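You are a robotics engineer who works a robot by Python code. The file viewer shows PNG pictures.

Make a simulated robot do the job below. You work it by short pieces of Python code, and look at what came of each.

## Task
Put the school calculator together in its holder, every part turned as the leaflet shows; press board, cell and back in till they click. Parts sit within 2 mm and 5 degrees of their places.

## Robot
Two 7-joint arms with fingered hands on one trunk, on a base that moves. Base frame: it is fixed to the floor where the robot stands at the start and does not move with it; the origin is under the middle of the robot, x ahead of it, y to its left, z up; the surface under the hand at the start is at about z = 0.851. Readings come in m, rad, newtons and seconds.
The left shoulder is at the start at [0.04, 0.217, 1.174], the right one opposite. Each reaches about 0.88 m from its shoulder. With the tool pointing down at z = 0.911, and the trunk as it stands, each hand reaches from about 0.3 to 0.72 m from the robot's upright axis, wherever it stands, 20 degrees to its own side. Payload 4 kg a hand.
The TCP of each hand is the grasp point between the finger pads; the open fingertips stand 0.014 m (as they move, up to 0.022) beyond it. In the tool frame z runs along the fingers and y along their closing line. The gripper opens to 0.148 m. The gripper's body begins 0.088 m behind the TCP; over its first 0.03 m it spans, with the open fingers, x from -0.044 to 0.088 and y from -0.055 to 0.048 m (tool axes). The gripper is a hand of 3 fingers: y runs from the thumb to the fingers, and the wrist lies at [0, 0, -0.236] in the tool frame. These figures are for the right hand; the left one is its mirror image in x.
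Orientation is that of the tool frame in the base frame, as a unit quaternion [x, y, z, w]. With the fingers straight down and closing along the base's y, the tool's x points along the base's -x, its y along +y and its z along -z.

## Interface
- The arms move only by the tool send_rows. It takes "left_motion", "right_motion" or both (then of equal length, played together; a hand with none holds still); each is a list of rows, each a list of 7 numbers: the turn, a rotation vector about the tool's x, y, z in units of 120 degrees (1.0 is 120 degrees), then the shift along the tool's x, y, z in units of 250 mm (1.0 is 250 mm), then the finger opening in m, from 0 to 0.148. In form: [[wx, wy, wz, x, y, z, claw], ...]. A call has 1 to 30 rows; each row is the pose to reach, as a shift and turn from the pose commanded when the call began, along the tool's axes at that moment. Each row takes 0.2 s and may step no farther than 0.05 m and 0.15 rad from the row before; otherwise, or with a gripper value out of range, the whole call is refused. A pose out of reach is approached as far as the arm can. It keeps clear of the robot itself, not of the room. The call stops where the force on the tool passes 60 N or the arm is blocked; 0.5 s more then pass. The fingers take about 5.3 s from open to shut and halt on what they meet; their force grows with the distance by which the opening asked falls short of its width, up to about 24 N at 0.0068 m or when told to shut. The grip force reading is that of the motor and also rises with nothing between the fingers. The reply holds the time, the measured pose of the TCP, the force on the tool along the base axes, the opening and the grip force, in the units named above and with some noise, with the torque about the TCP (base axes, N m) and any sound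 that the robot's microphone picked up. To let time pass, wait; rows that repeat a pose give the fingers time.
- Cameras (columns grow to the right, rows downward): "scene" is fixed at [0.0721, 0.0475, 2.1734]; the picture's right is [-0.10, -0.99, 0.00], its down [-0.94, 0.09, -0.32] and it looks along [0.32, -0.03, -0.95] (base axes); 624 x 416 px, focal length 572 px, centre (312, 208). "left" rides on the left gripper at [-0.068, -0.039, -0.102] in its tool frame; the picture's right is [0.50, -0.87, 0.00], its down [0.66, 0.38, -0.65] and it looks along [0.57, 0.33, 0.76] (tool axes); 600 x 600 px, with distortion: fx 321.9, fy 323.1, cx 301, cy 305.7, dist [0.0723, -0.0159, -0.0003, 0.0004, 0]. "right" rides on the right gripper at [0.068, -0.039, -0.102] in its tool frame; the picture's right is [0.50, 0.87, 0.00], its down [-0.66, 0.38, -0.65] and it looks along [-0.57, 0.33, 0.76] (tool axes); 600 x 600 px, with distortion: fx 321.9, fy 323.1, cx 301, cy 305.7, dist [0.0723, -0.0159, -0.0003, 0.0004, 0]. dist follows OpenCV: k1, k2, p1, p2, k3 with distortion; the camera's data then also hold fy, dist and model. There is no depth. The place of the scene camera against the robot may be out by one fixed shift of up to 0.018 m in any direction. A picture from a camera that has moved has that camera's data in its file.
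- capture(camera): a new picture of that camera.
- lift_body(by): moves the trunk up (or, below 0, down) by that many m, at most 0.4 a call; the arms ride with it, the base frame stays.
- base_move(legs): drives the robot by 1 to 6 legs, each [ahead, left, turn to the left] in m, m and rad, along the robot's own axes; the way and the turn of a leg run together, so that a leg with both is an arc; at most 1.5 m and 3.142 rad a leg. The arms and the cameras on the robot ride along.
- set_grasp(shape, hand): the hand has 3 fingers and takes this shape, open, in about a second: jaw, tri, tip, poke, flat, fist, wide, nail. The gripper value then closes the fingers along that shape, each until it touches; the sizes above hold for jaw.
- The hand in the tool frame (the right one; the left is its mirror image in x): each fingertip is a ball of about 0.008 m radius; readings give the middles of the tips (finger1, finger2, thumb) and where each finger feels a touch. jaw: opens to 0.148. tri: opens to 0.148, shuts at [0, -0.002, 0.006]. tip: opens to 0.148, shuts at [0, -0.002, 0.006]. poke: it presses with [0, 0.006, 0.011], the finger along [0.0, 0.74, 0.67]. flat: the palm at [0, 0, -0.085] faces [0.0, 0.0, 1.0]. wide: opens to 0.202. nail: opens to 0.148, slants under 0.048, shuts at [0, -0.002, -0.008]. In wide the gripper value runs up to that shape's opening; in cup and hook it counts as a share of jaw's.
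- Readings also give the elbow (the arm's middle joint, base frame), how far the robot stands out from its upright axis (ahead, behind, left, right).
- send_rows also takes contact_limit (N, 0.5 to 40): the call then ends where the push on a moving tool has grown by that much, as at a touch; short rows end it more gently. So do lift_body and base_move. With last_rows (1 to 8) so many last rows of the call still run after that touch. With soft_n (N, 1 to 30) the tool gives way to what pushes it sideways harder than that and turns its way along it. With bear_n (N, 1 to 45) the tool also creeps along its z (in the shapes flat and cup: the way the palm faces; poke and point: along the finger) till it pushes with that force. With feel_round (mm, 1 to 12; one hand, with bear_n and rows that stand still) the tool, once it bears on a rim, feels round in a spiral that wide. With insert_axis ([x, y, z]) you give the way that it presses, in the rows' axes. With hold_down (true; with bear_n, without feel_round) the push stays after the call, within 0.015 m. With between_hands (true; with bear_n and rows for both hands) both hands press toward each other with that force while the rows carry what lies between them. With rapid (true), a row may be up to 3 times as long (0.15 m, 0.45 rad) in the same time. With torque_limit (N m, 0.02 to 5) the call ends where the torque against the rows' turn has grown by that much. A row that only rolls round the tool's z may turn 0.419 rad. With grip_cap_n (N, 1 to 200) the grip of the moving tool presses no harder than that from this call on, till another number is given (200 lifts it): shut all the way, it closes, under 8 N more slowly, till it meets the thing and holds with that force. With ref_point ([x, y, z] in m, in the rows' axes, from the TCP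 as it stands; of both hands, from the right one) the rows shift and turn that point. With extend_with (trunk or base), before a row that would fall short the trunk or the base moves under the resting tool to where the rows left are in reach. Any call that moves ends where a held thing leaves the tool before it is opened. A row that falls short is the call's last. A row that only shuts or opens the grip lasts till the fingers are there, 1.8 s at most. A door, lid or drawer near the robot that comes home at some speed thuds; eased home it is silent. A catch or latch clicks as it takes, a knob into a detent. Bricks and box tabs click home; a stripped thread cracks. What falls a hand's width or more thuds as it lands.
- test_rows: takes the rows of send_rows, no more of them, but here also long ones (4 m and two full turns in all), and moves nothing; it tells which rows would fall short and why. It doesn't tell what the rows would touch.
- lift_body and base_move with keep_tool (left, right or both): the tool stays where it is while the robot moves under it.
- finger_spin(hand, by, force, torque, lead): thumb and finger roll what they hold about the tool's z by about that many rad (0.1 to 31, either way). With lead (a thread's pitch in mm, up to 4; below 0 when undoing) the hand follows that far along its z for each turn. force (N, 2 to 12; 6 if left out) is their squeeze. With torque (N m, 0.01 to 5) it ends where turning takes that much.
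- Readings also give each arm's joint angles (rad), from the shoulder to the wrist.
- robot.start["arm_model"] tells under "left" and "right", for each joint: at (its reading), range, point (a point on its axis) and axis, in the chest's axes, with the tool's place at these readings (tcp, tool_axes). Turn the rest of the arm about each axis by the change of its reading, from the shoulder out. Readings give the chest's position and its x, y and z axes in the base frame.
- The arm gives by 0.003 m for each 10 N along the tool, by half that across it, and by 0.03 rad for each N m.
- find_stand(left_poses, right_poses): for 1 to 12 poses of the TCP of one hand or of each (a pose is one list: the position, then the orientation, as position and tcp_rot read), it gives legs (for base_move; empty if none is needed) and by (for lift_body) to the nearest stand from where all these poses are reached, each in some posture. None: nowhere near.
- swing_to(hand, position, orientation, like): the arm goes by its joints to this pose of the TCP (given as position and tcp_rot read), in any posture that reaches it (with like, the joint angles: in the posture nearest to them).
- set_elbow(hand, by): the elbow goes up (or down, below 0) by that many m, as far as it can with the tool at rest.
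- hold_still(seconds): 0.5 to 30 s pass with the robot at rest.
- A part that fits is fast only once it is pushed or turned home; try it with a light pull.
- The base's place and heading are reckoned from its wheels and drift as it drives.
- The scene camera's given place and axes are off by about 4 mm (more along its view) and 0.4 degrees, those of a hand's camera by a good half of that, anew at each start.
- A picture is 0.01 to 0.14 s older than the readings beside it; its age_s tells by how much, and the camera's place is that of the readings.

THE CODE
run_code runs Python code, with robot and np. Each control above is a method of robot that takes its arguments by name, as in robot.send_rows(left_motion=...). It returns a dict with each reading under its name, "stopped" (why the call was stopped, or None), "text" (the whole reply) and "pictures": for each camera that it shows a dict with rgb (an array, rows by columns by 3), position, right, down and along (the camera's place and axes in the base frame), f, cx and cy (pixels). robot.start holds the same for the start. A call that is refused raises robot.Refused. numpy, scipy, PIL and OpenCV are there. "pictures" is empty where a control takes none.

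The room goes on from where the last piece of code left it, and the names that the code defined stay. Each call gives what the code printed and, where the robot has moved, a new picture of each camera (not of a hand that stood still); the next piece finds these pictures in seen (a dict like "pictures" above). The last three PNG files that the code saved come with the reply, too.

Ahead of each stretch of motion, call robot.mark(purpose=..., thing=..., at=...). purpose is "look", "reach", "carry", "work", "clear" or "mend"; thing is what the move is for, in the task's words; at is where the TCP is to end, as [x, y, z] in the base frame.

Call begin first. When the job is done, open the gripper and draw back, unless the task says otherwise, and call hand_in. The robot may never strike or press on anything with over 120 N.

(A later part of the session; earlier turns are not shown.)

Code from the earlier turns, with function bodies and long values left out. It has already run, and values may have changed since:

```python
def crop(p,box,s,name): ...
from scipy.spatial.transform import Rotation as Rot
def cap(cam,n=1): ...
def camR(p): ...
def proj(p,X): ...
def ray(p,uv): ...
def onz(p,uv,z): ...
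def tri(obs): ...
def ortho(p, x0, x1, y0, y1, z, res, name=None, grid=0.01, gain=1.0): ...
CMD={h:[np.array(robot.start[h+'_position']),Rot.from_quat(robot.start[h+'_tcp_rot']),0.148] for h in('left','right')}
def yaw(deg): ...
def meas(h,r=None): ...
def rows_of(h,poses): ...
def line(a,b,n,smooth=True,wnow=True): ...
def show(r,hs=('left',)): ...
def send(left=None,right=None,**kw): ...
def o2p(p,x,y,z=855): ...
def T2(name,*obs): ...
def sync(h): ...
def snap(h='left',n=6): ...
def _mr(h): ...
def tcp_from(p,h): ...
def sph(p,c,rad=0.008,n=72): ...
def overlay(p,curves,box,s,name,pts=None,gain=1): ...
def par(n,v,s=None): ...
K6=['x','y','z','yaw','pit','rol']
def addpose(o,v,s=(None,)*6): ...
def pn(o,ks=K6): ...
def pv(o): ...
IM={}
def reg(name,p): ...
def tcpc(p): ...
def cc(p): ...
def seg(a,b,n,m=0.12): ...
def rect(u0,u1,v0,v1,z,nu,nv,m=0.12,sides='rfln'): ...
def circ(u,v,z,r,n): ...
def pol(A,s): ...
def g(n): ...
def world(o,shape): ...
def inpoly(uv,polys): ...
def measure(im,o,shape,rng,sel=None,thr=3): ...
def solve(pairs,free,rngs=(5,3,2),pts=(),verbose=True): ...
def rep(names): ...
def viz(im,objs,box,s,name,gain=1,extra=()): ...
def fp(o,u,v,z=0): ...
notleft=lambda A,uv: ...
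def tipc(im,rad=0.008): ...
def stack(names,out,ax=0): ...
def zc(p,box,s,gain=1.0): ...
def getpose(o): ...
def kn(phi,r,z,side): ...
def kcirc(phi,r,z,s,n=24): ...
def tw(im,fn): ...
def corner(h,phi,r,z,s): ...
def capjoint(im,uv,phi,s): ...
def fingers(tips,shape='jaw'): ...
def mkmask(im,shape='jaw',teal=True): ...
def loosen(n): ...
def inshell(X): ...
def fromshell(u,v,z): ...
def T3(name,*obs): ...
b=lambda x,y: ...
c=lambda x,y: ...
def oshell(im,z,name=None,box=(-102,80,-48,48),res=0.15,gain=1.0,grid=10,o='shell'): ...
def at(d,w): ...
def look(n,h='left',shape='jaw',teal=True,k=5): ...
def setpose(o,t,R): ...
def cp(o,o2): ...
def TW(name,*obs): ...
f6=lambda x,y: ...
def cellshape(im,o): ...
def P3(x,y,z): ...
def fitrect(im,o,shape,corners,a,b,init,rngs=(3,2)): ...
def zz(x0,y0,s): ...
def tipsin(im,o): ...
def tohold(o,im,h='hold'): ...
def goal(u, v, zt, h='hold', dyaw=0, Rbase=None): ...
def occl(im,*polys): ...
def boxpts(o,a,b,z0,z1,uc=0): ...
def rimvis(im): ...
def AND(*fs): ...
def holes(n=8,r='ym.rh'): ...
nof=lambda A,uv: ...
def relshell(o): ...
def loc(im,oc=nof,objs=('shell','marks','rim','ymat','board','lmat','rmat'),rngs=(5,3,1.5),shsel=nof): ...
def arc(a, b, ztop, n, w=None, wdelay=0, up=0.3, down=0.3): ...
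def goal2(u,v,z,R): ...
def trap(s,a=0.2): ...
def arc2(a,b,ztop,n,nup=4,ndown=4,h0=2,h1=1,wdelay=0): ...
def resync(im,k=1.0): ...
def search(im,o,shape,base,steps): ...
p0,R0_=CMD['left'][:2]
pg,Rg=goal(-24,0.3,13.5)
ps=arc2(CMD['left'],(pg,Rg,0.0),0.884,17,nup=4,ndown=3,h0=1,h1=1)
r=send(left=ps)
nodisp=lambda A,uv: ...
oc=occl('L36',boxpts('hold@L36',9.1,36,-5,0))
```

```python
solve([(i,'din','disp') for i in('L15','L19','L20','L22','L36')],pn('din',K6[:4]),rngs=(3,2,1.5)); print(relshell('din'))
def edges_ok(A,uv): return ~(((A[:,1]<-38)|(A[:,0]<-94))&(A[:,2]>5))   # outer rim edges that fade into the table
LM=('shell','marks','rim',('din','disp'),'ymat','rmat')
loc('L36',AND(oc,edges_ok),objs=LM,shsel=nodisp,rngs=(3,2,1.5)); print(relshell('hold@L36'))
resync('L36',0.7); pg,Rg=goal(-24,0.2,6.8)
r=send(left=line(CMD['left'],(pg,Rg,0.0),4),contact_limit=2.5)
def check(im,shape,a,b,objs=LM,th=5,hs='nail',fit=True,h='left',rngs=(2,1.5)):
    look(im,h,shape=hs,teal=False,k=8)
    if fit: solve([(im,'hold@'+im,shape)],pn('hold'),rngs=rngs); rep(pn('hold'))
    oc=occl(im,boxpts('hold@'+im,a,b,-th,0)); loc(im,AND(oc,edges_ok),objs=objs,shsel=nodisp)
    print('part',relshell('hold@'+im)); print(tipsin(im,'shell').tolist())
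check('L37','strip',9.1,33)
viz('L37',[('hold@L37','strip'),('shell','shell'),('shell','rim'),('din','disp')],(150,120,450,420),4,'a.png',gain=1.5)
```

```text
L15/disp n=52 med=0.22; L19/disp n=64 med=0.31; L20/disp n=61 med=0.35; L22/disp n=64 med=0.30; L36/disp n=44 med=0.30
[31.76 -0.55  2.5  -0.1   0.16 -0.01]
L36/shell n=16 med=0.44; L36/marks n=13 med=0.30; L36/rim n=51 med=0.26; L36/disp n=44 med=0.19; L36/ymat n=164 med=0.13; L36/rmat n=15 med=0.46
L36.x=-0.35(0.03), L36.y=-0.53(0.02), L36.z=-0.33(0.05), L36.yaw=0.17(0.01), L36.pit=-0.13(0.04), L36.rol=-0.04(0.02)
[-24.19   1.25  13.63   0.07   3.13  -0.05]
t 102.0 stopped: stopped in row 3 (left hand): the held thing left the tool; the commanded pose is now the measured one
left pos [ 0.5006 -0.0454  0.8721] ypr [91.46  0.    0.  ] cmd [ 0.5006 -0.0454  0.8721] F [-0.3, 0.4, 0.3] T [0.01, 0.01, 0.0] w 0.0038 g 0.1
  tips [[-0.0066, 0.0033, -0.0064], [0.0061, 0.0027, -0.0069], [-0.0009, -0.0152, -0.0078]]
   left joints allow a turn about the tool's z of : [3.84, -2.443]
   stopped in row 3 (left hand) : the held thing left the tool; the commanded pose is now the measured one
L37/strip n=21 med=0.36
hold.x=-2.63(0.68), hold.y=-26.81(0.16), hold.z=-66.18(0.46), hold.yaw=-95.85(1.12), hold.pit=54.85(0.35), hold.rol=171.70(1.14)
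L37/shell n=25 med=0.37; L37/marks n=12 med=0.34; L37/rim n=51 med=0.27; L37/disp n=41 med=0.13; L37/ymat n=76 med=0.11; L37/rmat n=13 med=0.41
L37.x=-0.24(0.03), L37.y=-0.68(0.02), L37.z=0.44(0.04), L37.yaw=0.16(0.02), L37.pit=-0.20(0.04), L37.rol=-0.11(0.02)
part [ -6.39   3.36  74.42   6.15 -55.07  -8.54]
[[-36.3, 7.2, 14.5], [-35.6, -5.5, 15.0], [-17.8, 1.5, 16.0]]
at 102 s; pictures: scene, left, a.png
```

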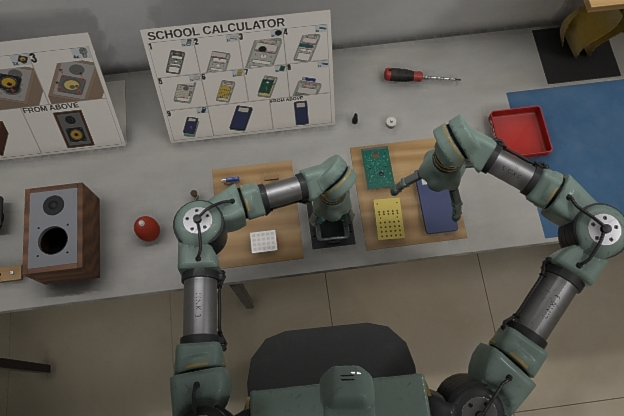

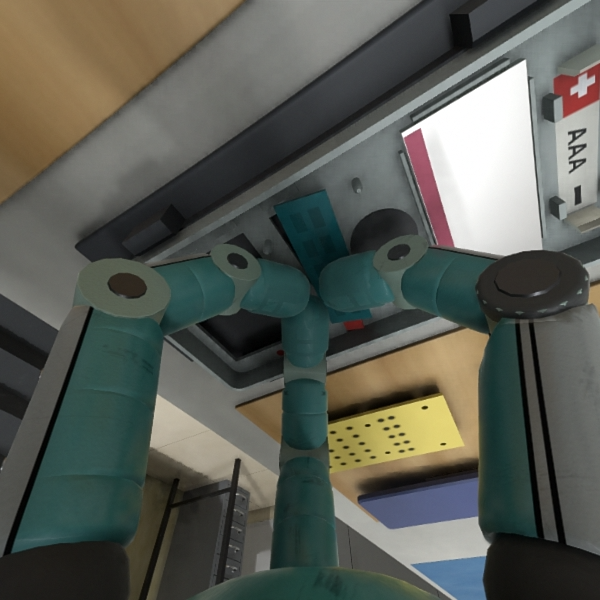

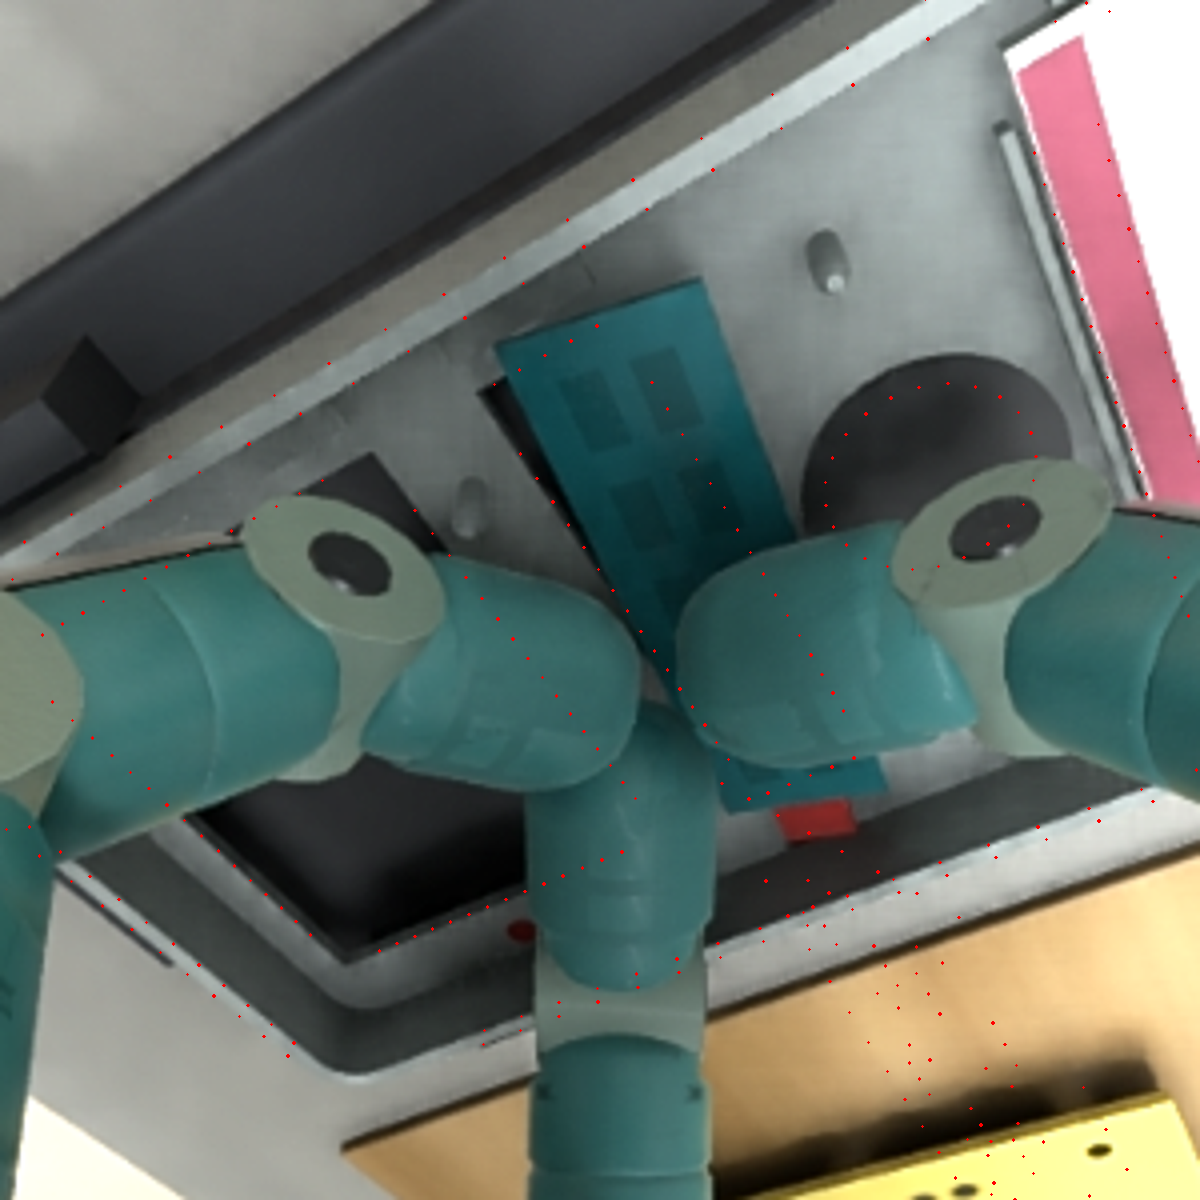

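```python
z=zz(150,120,4)
IM['L37']['rgb']=cap('left',20)['rgb']; IM['L37'].pop('f32',None)
fitrect('L37','sin','strip',{(1,1):z(700,280),(1,-1):z(888,791),(-1,-1):z(729,815),(-1,1):z(495,348)},9.09,30,(fromshell(-21,2,5),getpose('shell')[1]),rngs=(2,1.5)); print(relshell('sin'))
print(np.round([inshell(q) for q in boxpts('sin',9.09,30,0,0)[::2]],1))
def lookR(n):
    look(n,'right',teal=False,k=10); loc(n,objs=('ymat','board','rmat'))
lookR('R37'); viz('R37',[('sin','strip')],(255,335,335,405),10,'a.png',gain=2.5)
```

```text
L37/strip n=60 med=0.09
sin.x=511.73(0.10), sin.y=-44.49(0.22), sin.z=869.57(0.39), sin.yaw=-6.73(0.18), sin.pit=-10.89(0.58), sin.rol=3.42(0.29)
[-21.25   1.26   4.85  -8.24 -10.89   3.42]
[[-34.  -27.1   1.4]
 [-26.1  32.2   4.9]
 [-16.4 -29.7   4.8]
 [ -8.5  29.7   8.3]]
R37/ymat n=232 med=0.11; R37/board n=129 med=0.13; R37/rmat n=80 med=0.14
R37.x=-0.16(0.20), R37.y=-0.96(0.18), R37.z=0.23(0.17), R37.yaw=0.04(0.04), R37.pit=0.03(0.06), R37.rol=-0.11(0.06)
at 102 s; pictures: a.png
```

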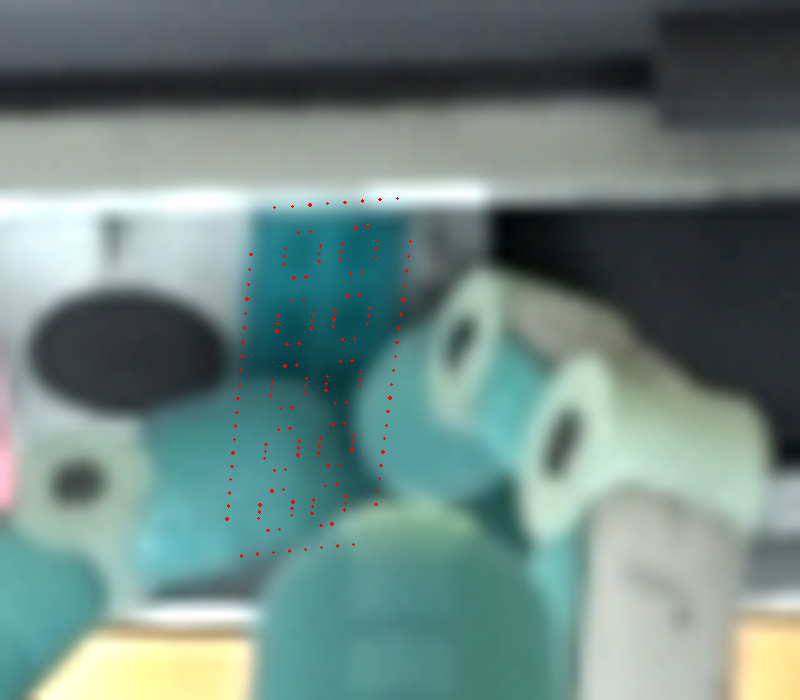

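```python
robot.mark(purpose='mend',thing='function key strip',at=[0.493,-0.042,0.871])
Rsh=getpose('shell')[1]
Rk=Rsh*Rot.from_euler('y',11,degrees=True)*yaw(90); th=np.array([0,-0.014,-0.0078])
def thumb_at(u,v,zc): return fromshell(u,v,zc)-Rk.apply(th)
resync('L37'); w=0.0125
ps=line(CMD['left'],(thumb_at(-22.5,6.2,15.5),Rk,w),5)
r=send(left=ps,contact_limit=3)
if not r['stopped']:
    r=send(left=[ps[-1]]*4,bear_n=2)
look('L38',shape='nail',teal=False,k=12); oc=occl('L38',boxpts('sin',9.1,33,-5,0)); loc('L38',AND(oc,edges_ok),objs=LM,shsel=nodisp)
solve([('L38','sin','strip')],pn('sin'),rngs=(3,2,1.5)); print(relshell('sin'),tipsin('L38','shell'),tipsin('L38','sin'))
viz('L38',[('sin','strip')],(200,170,420,400),5,'a.png',gain=1.5)
```

```text
t 103.5 stopped: None
left pos [ 0.4951 -0.0392  0.874 ] ypr [91.53 -0.15 11.36] cmd [ 0.4951 -0.04    0.8752] F [0.6, 0.5, -0.5] T [0.01, 0.0, 0.05] w 0.0119 g 0.1
  tips [[-0.0123, 0.0068, -0.0084], [0.0117, 0.0076, -0.0084], [0.0003, -0.0132, -0.0082]]
   left joints allow a turn about the tool's z of : [3.665, -2.793]
t 104.7 stopped: None
left pos [ 0.494  -0.0399  0.8723] ypr [91.53 -0.15 11.36] cmd [ 0.494  -0.0399  0.8723] F [0.5, -0.2, 0.6] T [0.04, 0.0, -0.03] w 0.0119 g 0.1
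  tips [[-0.0123, 0.0068, -0.0084], [0.0117, 0.0076, -0.0084], [0.0003, -0.0132, -0.0082]]
   left_mean force : [-0.07, -0.15, -0.13]
   right_mean force : [-0.26, -0.15, 0.04]
   left joints allow a turn about the tool's z of : [3.665, -2.793]
L38/shell n=26 med=0.28; L38/marks n=0 med=-1.00; L38/rim n=46 med=0.18; L38/disp n=22 med=0.16; L38/ymat n=155 med=0.17; L38/rmat n=13 med=0.79
L38.x=-0.15(0.03), L38.y=-0.18(0.04), L38.z=0.39(0.06), L38.yaw=0.22(0.02), L38.pit=-0.16(0.05), L38.rol=-0.07(0.02)
L38/strip n=43 med=0.10
[-21.14   1.32   4.83  -7.96 -11.15   3.24] [[-44.4  18.3  16.5]
 [-45.1  -5.7  16.7]
 [-24.7   5.8  12.5]] [[-22.6  14.5  15.6]
 [-20.   -9.3  16.5]
 [ -2.6   4.4   8.1]]
at 105 s; pictures: scene, left, a.png
```

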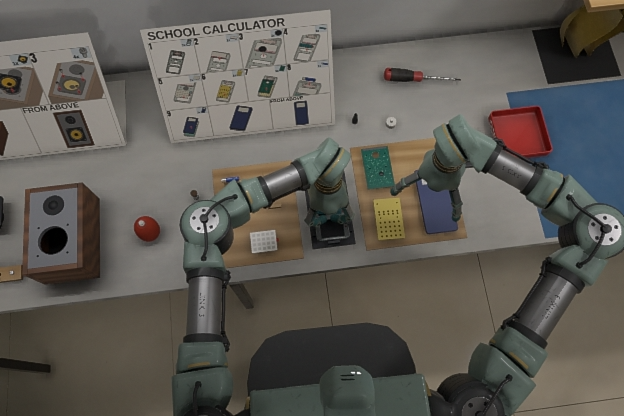

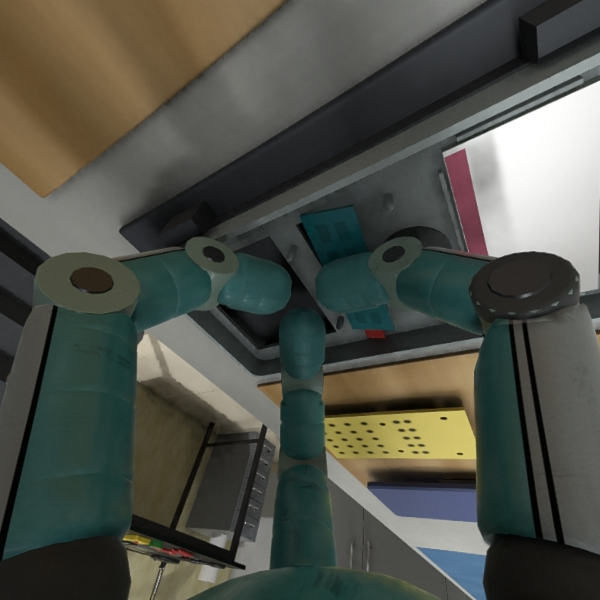

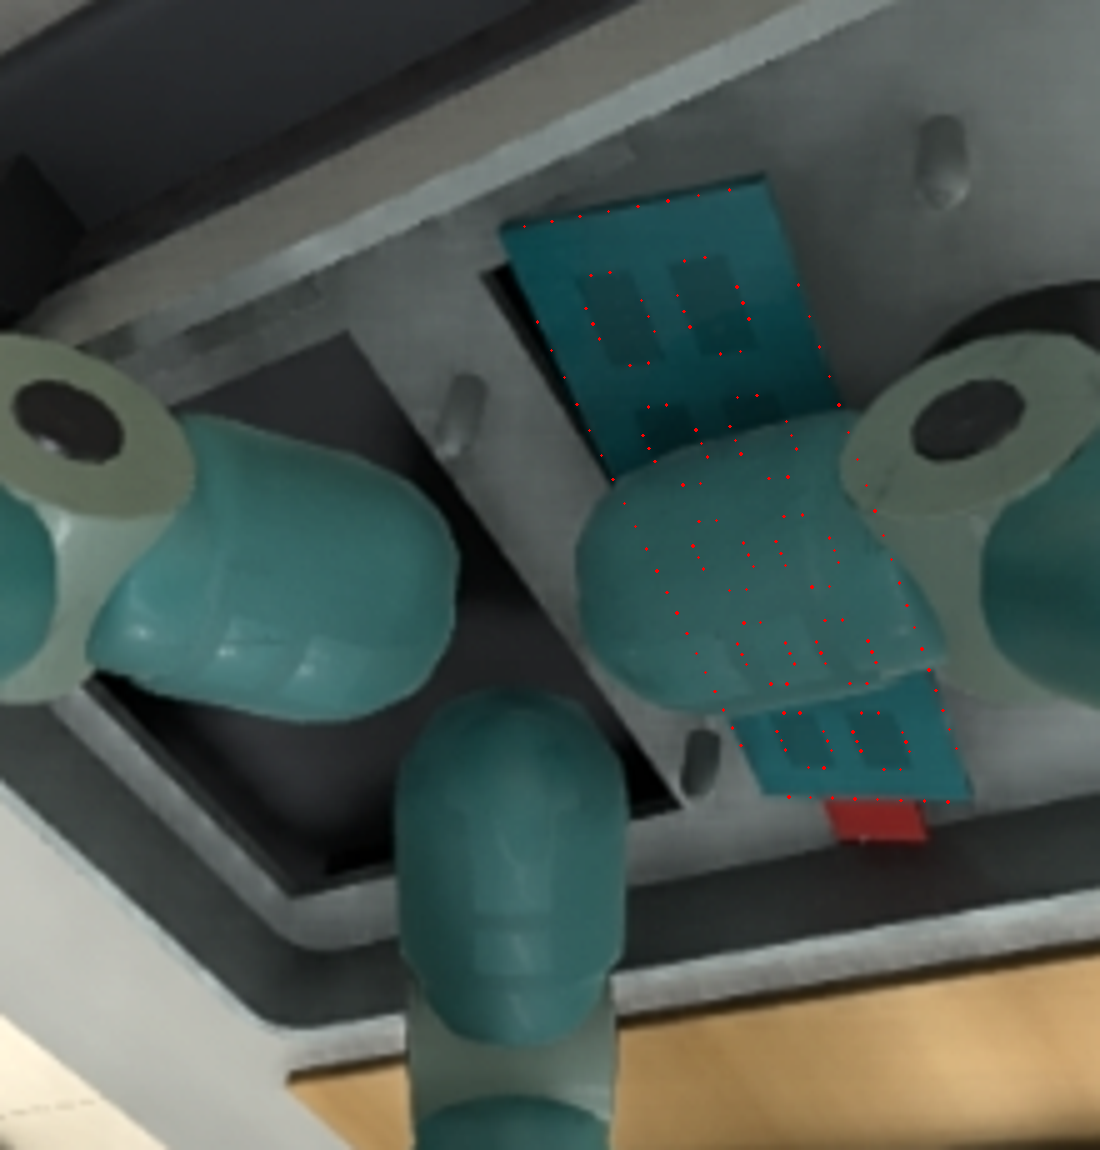

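```python
resync('L38'); p0,R0_=CMD['left'][:2]
ps=[(p0+[0,0,-0.0004],R0_,w)]*2+line((p0+[0,0,-0.0004],R0_,w),(p0+P3(-4.5,-2,-1),R0_,w),8,False)
r=send(left=ps,bear_n=2)
look('L39',shape='nail',teal=False,k=12); oc=occl('L39',boxpts('sin',12,33,-5,0)); loc('L39',AND(oc,edges_ok),objs=LM,shsel=nodisp)
setpose('seat',fromshell(-24,0,1),Rsh); print(tipsin('L39','shell'))
viz('L39',[('seat','strip')],(200,170,420,400),5,'a.png',gain=1.5)
```

```text
t 107.3 stopped: None
left pos [ 0.4897 -0.043   0.8703] ypr [91.7  -0.09 11.28] cmd [ 0.4897 -0.043   0.8703] F [0.0, -0.2, 1.8] T [0.02, 0.0, 0.0] w 0.012 g 0.0
  tips [[-0.0123, 0.0068, -0.0084], [0.0117, 0.0076, -0.0084], [0.0003, -0.0132, -0.0082]]
   left_touch : [None, None, [-0.0005, -0.0254, -0.0025]]
   left joints allow a turn about the tool's z of : [3.665, -2.793]
L39/shell n=22 med=0.30; L39/marks n=0 med=-1.00; L39/rim n=45 med=0.18; L39/disp n=21 med=0.14; L39/ymat n=156 med=0.17; L39/rmat n=12 med=0.84
L39.x=-0.59(0.02), L39.y=0.10(0.04), L39.z=-0.08(0.06), L39.yaw=0.12(0.02), L39.pit=-0.18(0.05), L39.rol=-0.03(0.02)
[[-49.1  16.5  15. ]
 [-49.8  -7.5  15.1]
 [-29.5   4.   11. ]]
at 107 s; pictures: scene, left, a.png
```

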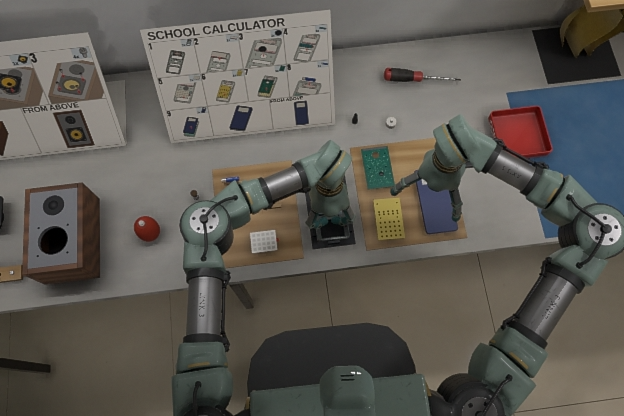

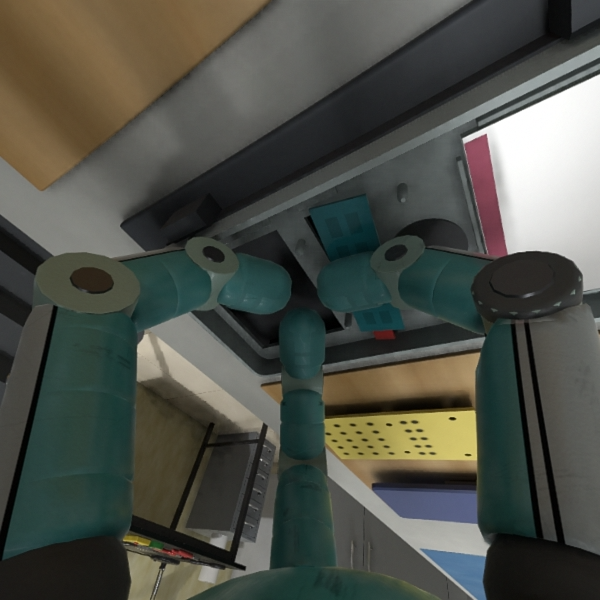

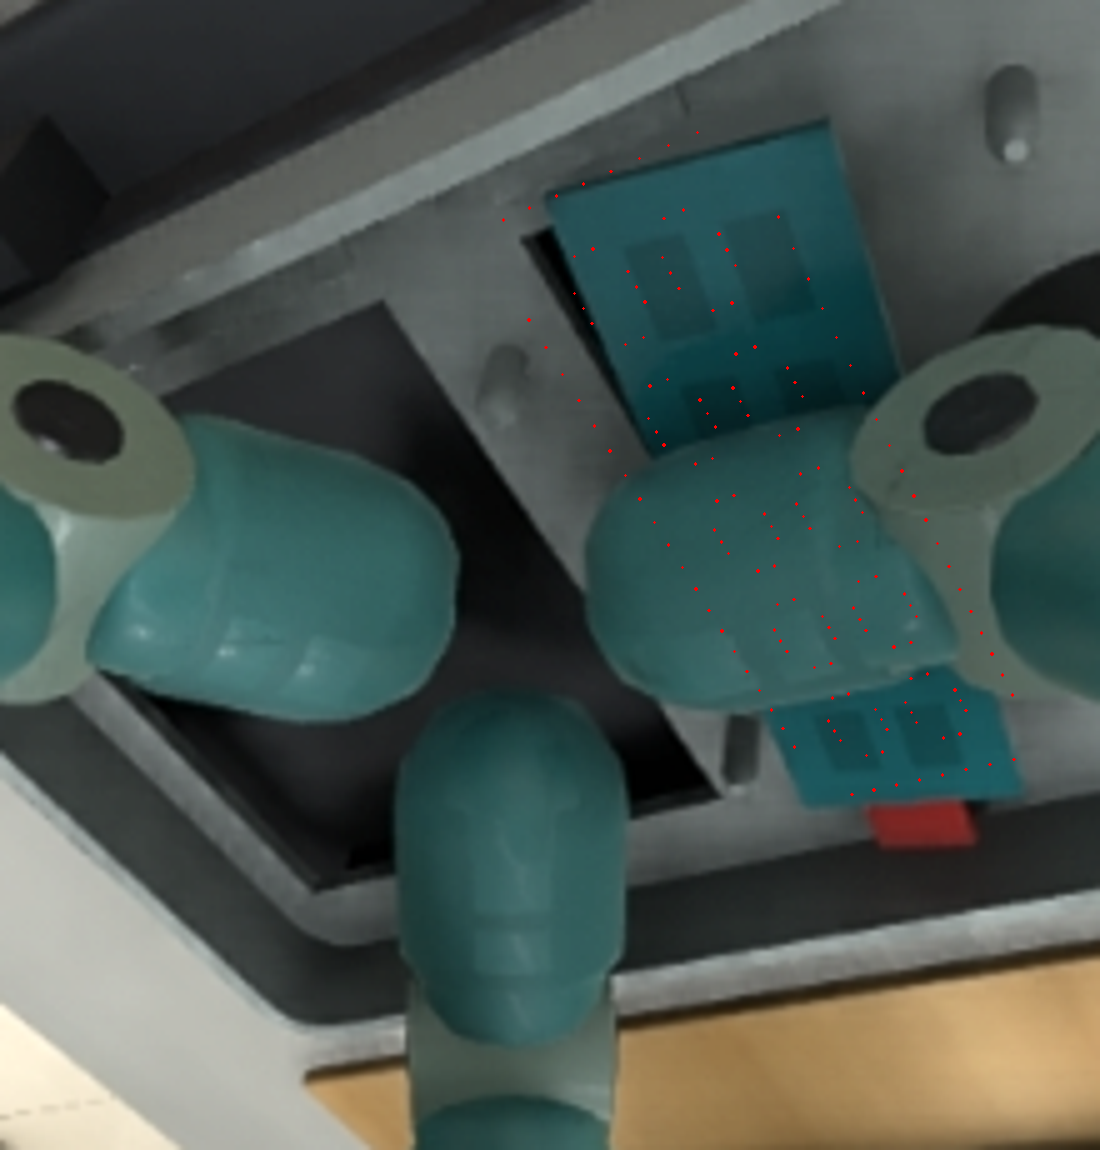

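```python
solve([('L39','sin','strip')],pn('sin'),rngs=(3,2,1.5)); print(relshell('sin'))
resync('L39'); Rk0=Rk
Rk=Rsh*Rot.from_euler('z',15,degrees=True)*Rot.from_euler('y',13,degrees=True)*yaw(90); th=np.array([0.0003,-0.0132,-0.0082])
a=CMD['left']; ps=line(a,(a[0]+[0.002,0,0.0065],a[1],w),2,False)
ps+=line(ps[-1],(thumb_at(-1.5,10.5,17.5),Rk,w),5); ps+=line(ps[-1],(thumb_at(-1.5,10.5,10.6),Rk,w),3)
r=send(left=ps,contact_limit=2.5)
look('L40',shape='nail',teal=False,k=12); oc=occl('L40',boxpts('sin',12,33,-5,0)); loc('L40',AND(oc,edges_ok),objs=LM,shsel=nodisp)
solve([('L40','sin','strip')],pn('sin'),rngs=(3,2,1.5)); print(relshell('sin'),tipsin('L40','shell'),tipsin('L40','sin'))
viz('L40',[('sin','strip')],(170,170,420,400),5,'a.png',gain=1.5)
```

```text
L39/strip n=46 med=0.10
[-22.26   0.08   3.66  -8.28  -3.98   0.42]
t 110.0 stopped: None
left pos [ 0.5176 -0.0381  0.8705] ypr [106.26  -0.18  12.77] cmd [ 0.517  -0.0386  0.8703] F [-0.5, -0.6, 0.8] T [0.05, -0.04, 0.0] w 0.0119 g 0.1
  tips [[-0.0123, 0.0068, -0.0084], [0.0117, 0.0076, -0.0084], [0.0003, -0.0132, -0.0082]]
   left_touch : [None, None, [-0.0002, -0.0367, -0.0063]]
   left joints allow a turn about the tool's z of : [3.665, -2.618]
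L40/shell n=19 med=0.33; L40/marks n=14 med=0.10; L40/rim n=43 med=0.19; L40/disp n=22 med=0.15; L40/ymat n=104 med=0.16; L40/rmat n=26 med=0.86
L40.x=-0.14(0.04), L40.y=-0.26(0.05), L40.z=-0.67(0.06), L40.yaw=0.12(0.02), L40.pit=-0.16(0.03), L40.rol=-0.09(0.02)
L40/strip n=20 med=0.13
[-16.85   7.45  16.66  -4.57 -14.21  -4.48] [[-23.6  17.6  14.5]
 [-18.1  -5.8  14.7]
 [ -1.5  10.4   9.9]] [[ -7.8   9.6   0.5]
 [ -0.7 -13.1  -2.9]
 [ 12.9   5.   -9.8]]
at 112 s; pictures: scene, left, a.png
```

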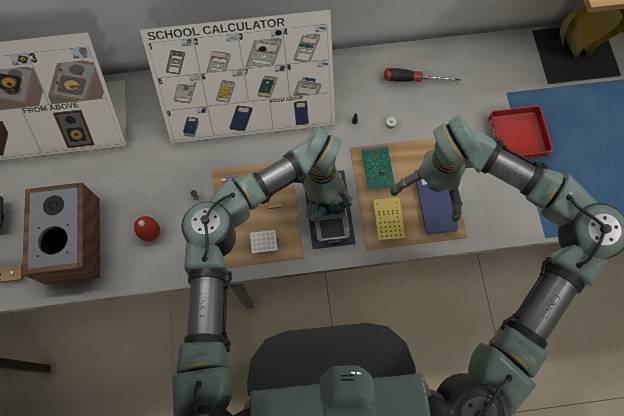

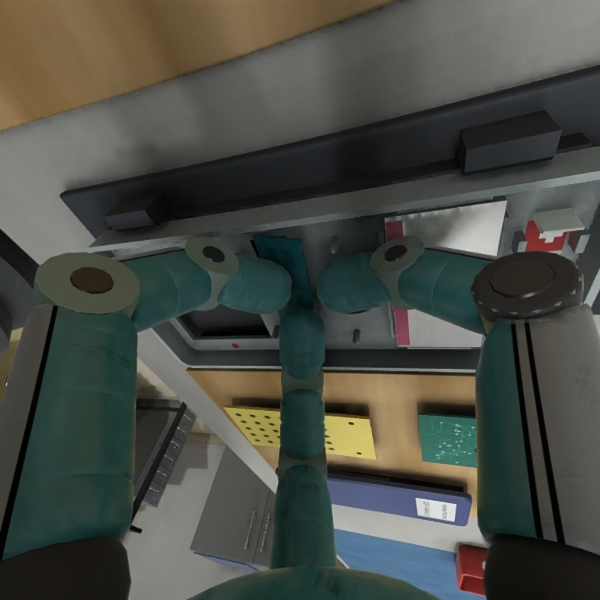

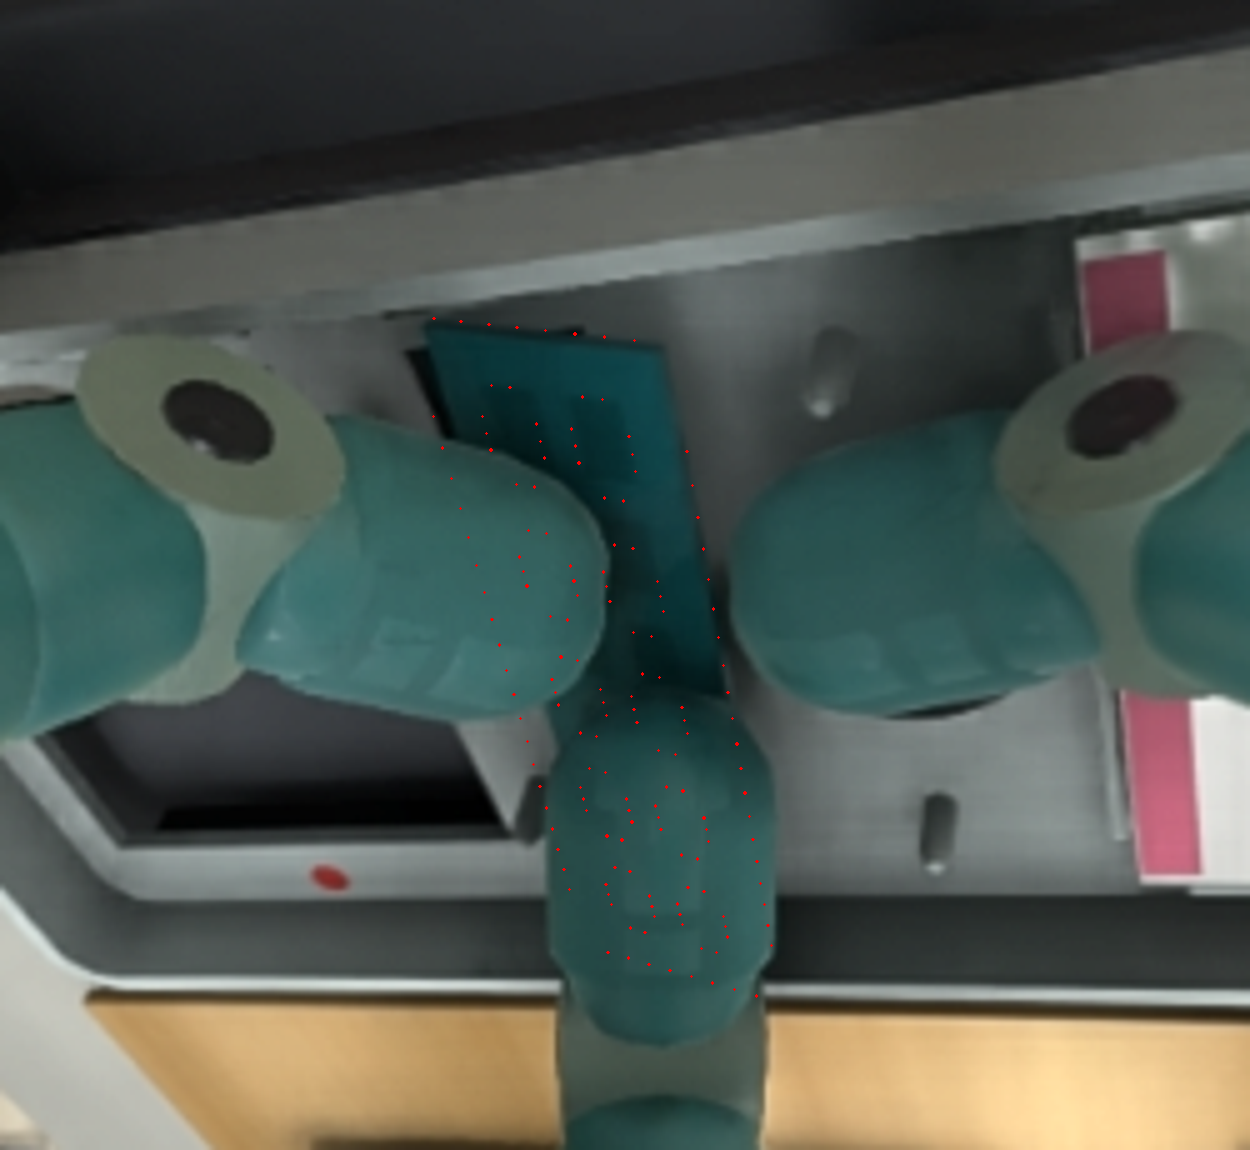

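```python
resync('L40')
ps=line(CMD['left'],(thumb_at(-2.5,10.5,10.6),Rk,w),1)+line((thumb_at(-2.5,10.5,10.6),Rk,w),(thumb_at(-10,10.3,10.3),Rk,w),7,False)
r=send(left=ps,contact_limit=3)
look('L41',shape='nail',teal=False,k=16); oc=occl('L41',boxpts('seat',12,33,-1,5)); loc('L41',AND(oc,edges_ok),objs=LM,shsel=nodisp)
print(tipsin('L41','shell'))
viz('L41',[('seat','strip')],(220,190,400,370),6,'a.png',gain=1.8)
lookR('R41'); viz('R41',[('seat','strip')],(255,335,335,405),10,'b.png',gain=2.5)
```

```text
t 115.5 stopped: None
left pos [ 0.5098 -0.0387  0.8707] ypr [106.28  -0.03  13.36] cmd [ 0.5086 -0.0391  0.87  ] F [-0.2, 0.5, 0.9] T [0.0, 0.02, 0.0] w 0.0116 g 0.1
  tips [[-0.0123, 0.0068, -0.0084], [0.0117, 0.0076, -0.0084], [0.0003, -0.0132, -0.0082]]
   left joints allow a turn about the tool's z of : [3.84, -2.618]
L41/shell n=18 med=0.30; L41/marks n=12 med=0.19; L41/rim n=47 med=0.24; L41/disp n=18 med=0.17; L41/ymat n=114 med=0.14; L41/rmat n=24 med=0.64
L41.x=-0.42(0.05), L41.y=-0.88(0.05), L41.z=-0.02(0.07), L41.yaw=0.09(0.02), L41.pit=-0.10(0.04), L41.rol=-0.05(0.02)
[[-31.8  17.2  15.1]
 [-26.4  -6.2  15.4]
 [ -9.8  10.   10.4]]
R41/ymat n=232 med=0.10; R41/board n=129 med=0.12; R41/rmat n=80 med=0.16
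R41.x=-0.19(0.20), R41.y=-0.97(0.18), R41.z=0.15(0.17), R41.yaw=0.03(0.04), R41.pit=0.02(0.06), R41.rol=-0.11(0.06)
at 116 s; pictures: scene, left, a.png, b.png
```

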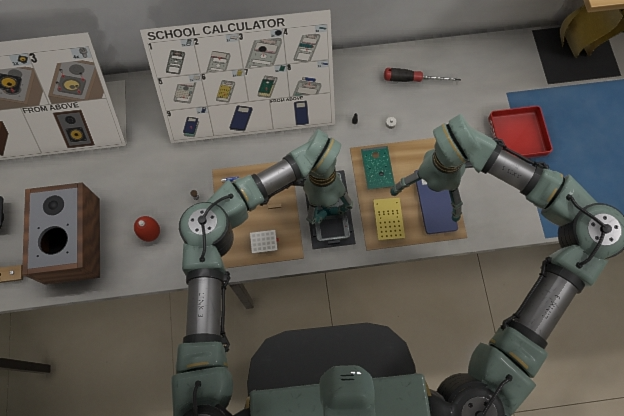

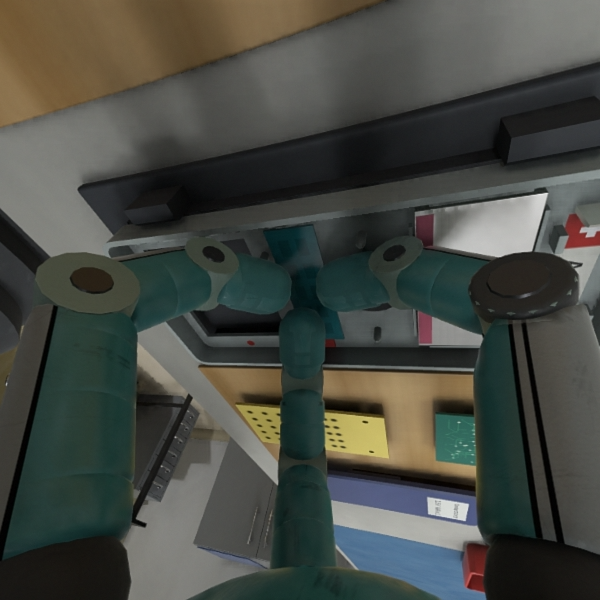

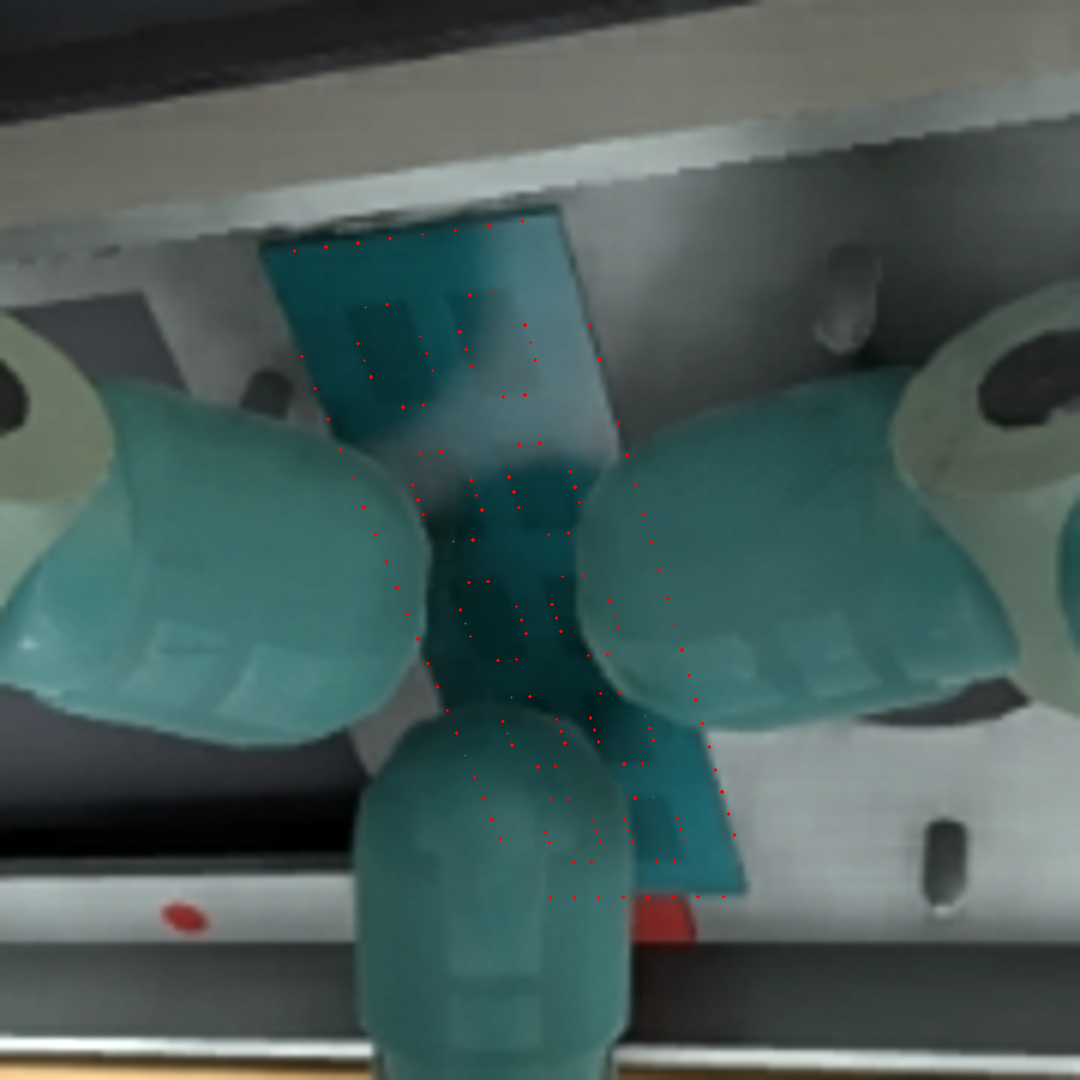

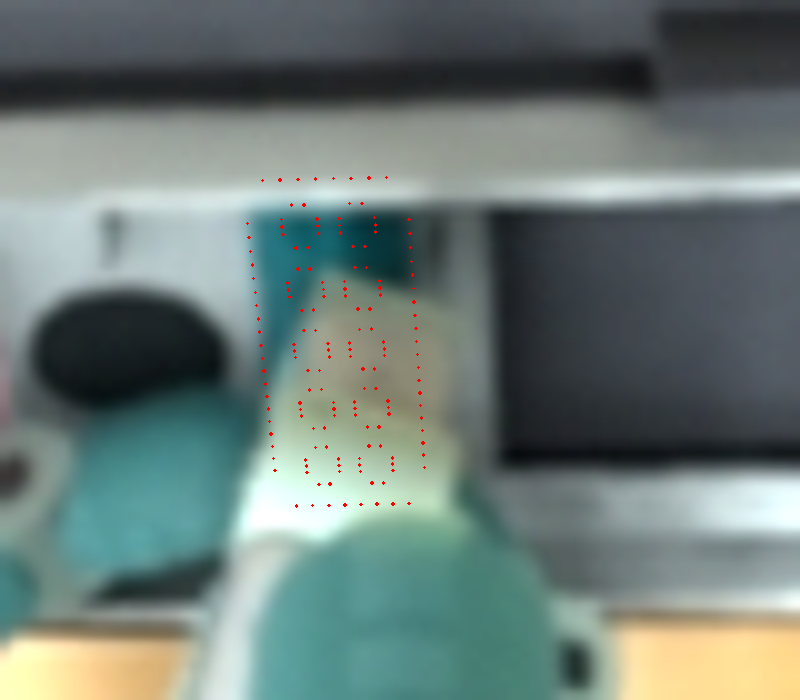

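```python
cp('seat','sin'); solve([('L41','sin','strip')],pn('sin',['x','y','z','yaw']),rngs=(2,1.5)); print(relshell('sin'))
cn,Rn=getpose('num'); Rk=Rn*Rot.from_euler('x',-5,degrees=True)*yaw(180); pk=cn+Rn.apply([0,0.007,0])
robot.mark(purpose='reach',thing='number keys',at=[float(v) for v in pk])
resync('L41')
r=send(left=arc2(CMD['left'],(pk+[0,0,0.018],Rk,0.066),0.897,18,nup=4,ndown=5,wdelay=3))
look('L42',shape='nail',teal=False); loc('L42',objs=('num','lmat')); print(tipsin('L42','num'),tcpc(IM['L42'])[0]-pk)
viz('L42',[('num','num')],(100,130,500,420),3,'a.png',gain=1.2)
```

```text
L41/strip n=44 med=0.16
[-24.18   0.26   1.07  -0.09   0.     0.  ]
t 119.6 stopped: None
left pos [0.4514 0.1272 0.8848] ypr [-178.75   -0.17    5.04] cmd [0.4512 0.1251 0.8843] F [0.1, -0.1, 0.9] T [-0.01, 0.01, -0.01] w 0.0659 g 0.0
  tips [[-0.0349, 0.02, 0.0021], [0.0348, 0.0201, 0.0021], [-0.0003, -0.0416, 0.0016]]
   left joints allow a turn about the tool's z of : [5.585, -1.047]
L42/num n=216 med=0.09; L42/lmat n=53 med=0.08
L42.x=-0.18(0.02), L42.y=-0.76(0.03), L42.z=0.71(0.04), L42.yaw=0.08(0.03), L42.pit=0.04(0.02), L42.rol=0.06(0.03)
[[-35.2 -12.1  18. ]
 [ 34.5 -12.4  17.8]
 [ -0.5  49.2  13.1]] [-0.0003  0.0009  0.0183]
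at 120 s; pictures: scene, left, a.png
```

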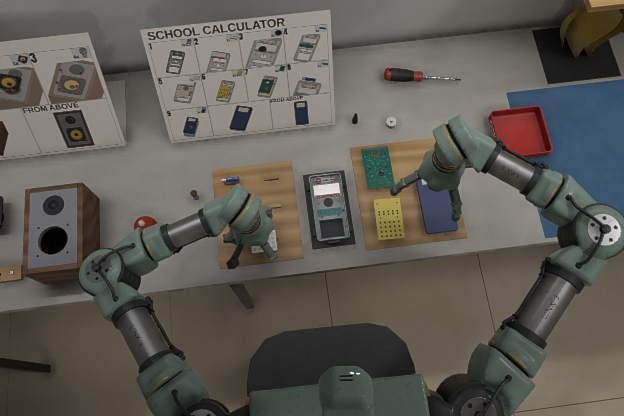

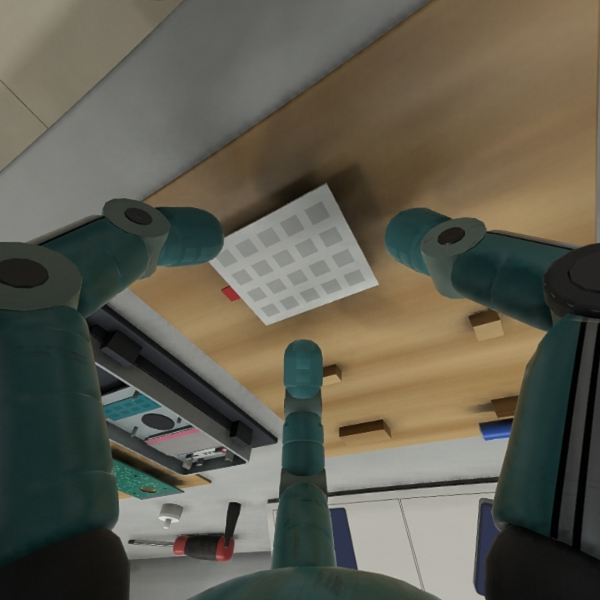

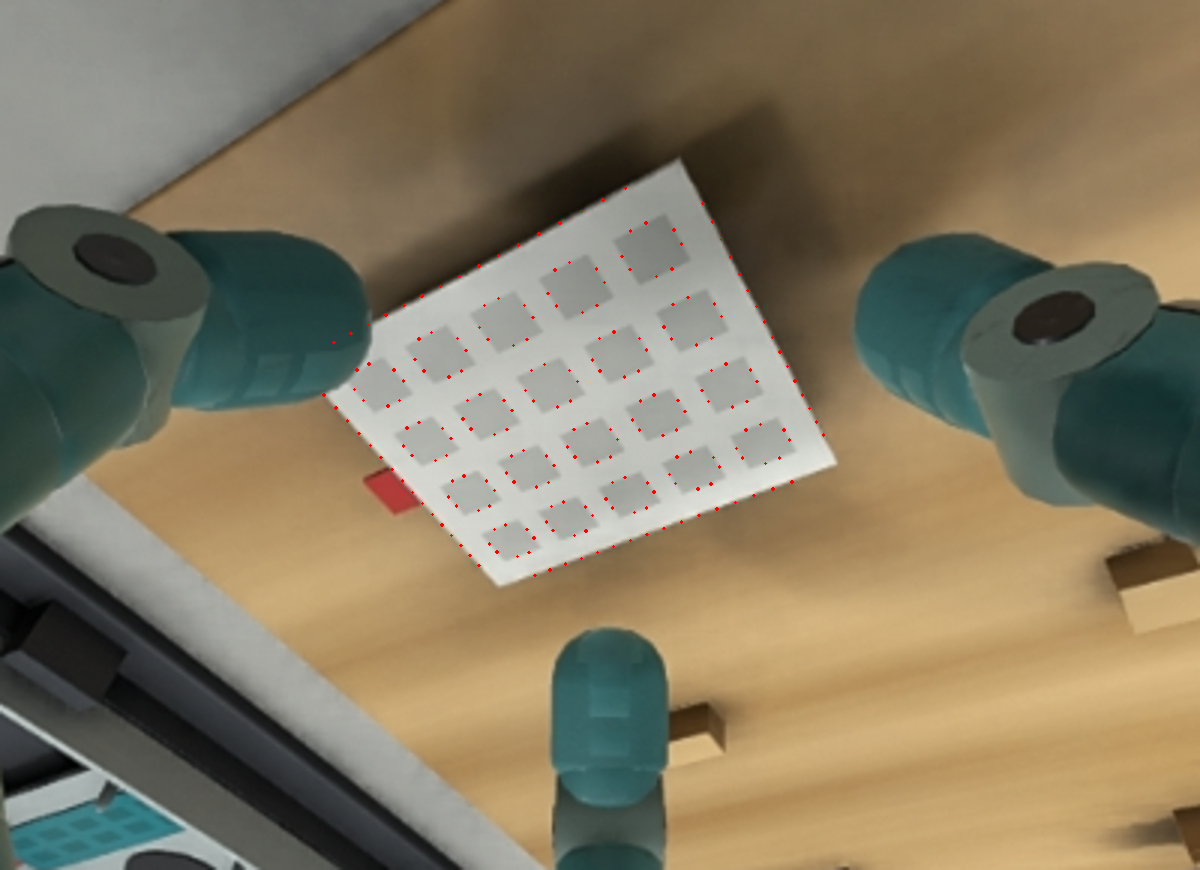

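```python
resync('L42',0.7)
ps=line(CMD['left'],(pk+[0,0,0.003],Rk,0.066),4); ps+=line(ps[-1],(pk+[0,0,-0.0003],Rk,0.061),2)
r=send(left=ps,contact_limit=3)
look('L43',shape='nail',teal=False); loc('L43',objs=('num','lmat','rim')); print(tipsin('L43','num'),tcpc(IM['L43'])[0]-pk)
```

```text
t 121.2 stopped: None
left pos [0.4521 0.1263 0.8667] ypr [-178.75   -0.17    5.04] cmd [0.4512 0.1251 0.866 ] F [0.4, 0.0, 0.1] T [-0.01, 0.01, 0.01] w 0.0624 g 0.0
  tips [[-0.0321, 0.0193, -0.0005], [0.0318, 0.0179, 0.0003], [-0.0004, -0.0377, 0.0001]]
   left joints allow a turn about the tool's z of : [5.585, -1.047]
L43/num n=212 med=0.11; L43/lmat n=44 med=0.23; L43/rim n=37 med=0.23
L43.x=-0.63(0.04), L43.y=-0.86(0.03), L43.z=0.02(0.06), L43.yaw=0.09(0.03), L43.pit=-0.01(0.02), L43.rol=0.27(0.03)
[[-32.  -11.6   2.9]
 [ 31.9 -10.5   1.8]
 [ -0.2  45.   -2.6]] [0.0001 0.0005 0.0007]
at 121 s; pictures: scene, left
```

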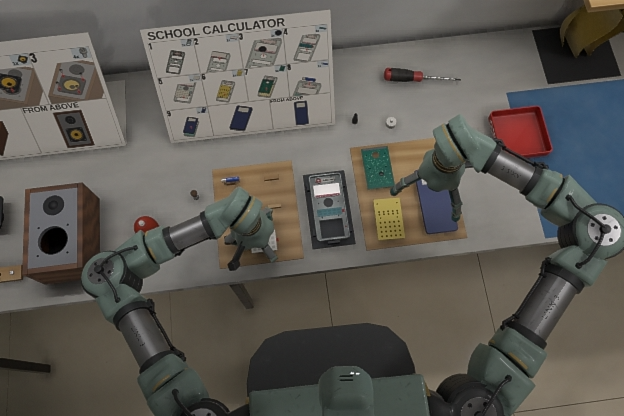

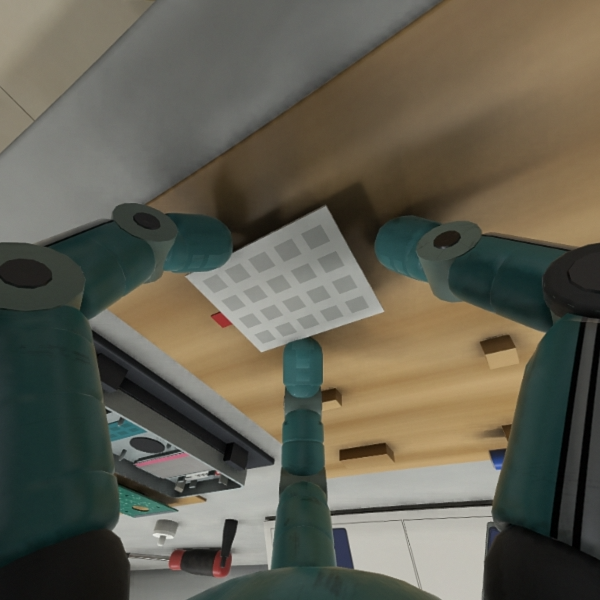

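```python
p0,R0_=CMD['left'][:2]
r=send(left=[(p0,R0_,0.030)]*2,grip_cap_n=2)
look('L44',shape='nail',teal=False); loc('L44',objs=('lmat','rim',('sin','strip')))
cp('num','n44'); search('L44','n44','num','n44',dict(y=np.arange(-8,4.1,0.5),x=[-1,0,1],z=[0,1.5,3],yaw=[-3,0,3]))
solve([('L44','n44','num')],pn('n44'),rngs=(3,2,1.5)); rep(pn('n44')); print(tipsin('L44','n44'))
viz('L44',[('n44','num')],(150,170,450,400),4,'a.png',gain=1.3)
```

```text
t 122.6 stopped: stopped in row 2 (left hand): the held thing left the tool; the commanded pose is now the measured one
left pos [0.452  0.1264 0.8667] ypr [-178.75   -0.17    5.04] cmd [0.452  0.1264 0.8667] F [-1.2, 0.2, 0.6] T [-0.02, 0.04, 0.02] w 0.0498 g 1.7
  tips [[-0.0291, 0.0154, -0.008], [0.0277, 0.0146, -0.008], [-0.0004, -0.033, -0.0052]]
   left_mean force : [0.06, 0.08, 0.48]
   left_touch : [[-0.0243, 0.016, 0.0002], [0.0244, 0.0153, -0.0009], None]
   right_mean force : [0.03, 0.09, -0.01]
   left joints allow a turn about the tool's z of : [5.585, -1.047]
   stopped in row 2 (left hand) : the held thing left the tool; the commanded pose is now the measured one
L44/lmat n=44 med=0.12; L44/rim n=36 med=0.25; L44/strip n=0 med=-1.00
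L44.x=-0.25(0.05), L44.y=-0.68(0.25), L44.z=-0.44(0.26), L44.yaw=0.05(0.04), L44.pit=-0.03(0.06), L44.rol=0.09(0.05)
search (92, (np.float64(3.0), 1, 0, 3))
L44/num n=125 med=0.38
n44.x=455.22(0.13), n44.y=119.74(0.09), n44.z=862.63(0.18), n44.yaw=5.36(0.11), n44.pit=-4.10(0.22), n44.rol=-3.50(0.19)
[[-32.   -7.2  15.2]
 [ 24.5 -10.1  10.8]
 [ -0.6  39.1   8.7]]
at 123 s; pictures: scene, left, a.png
```

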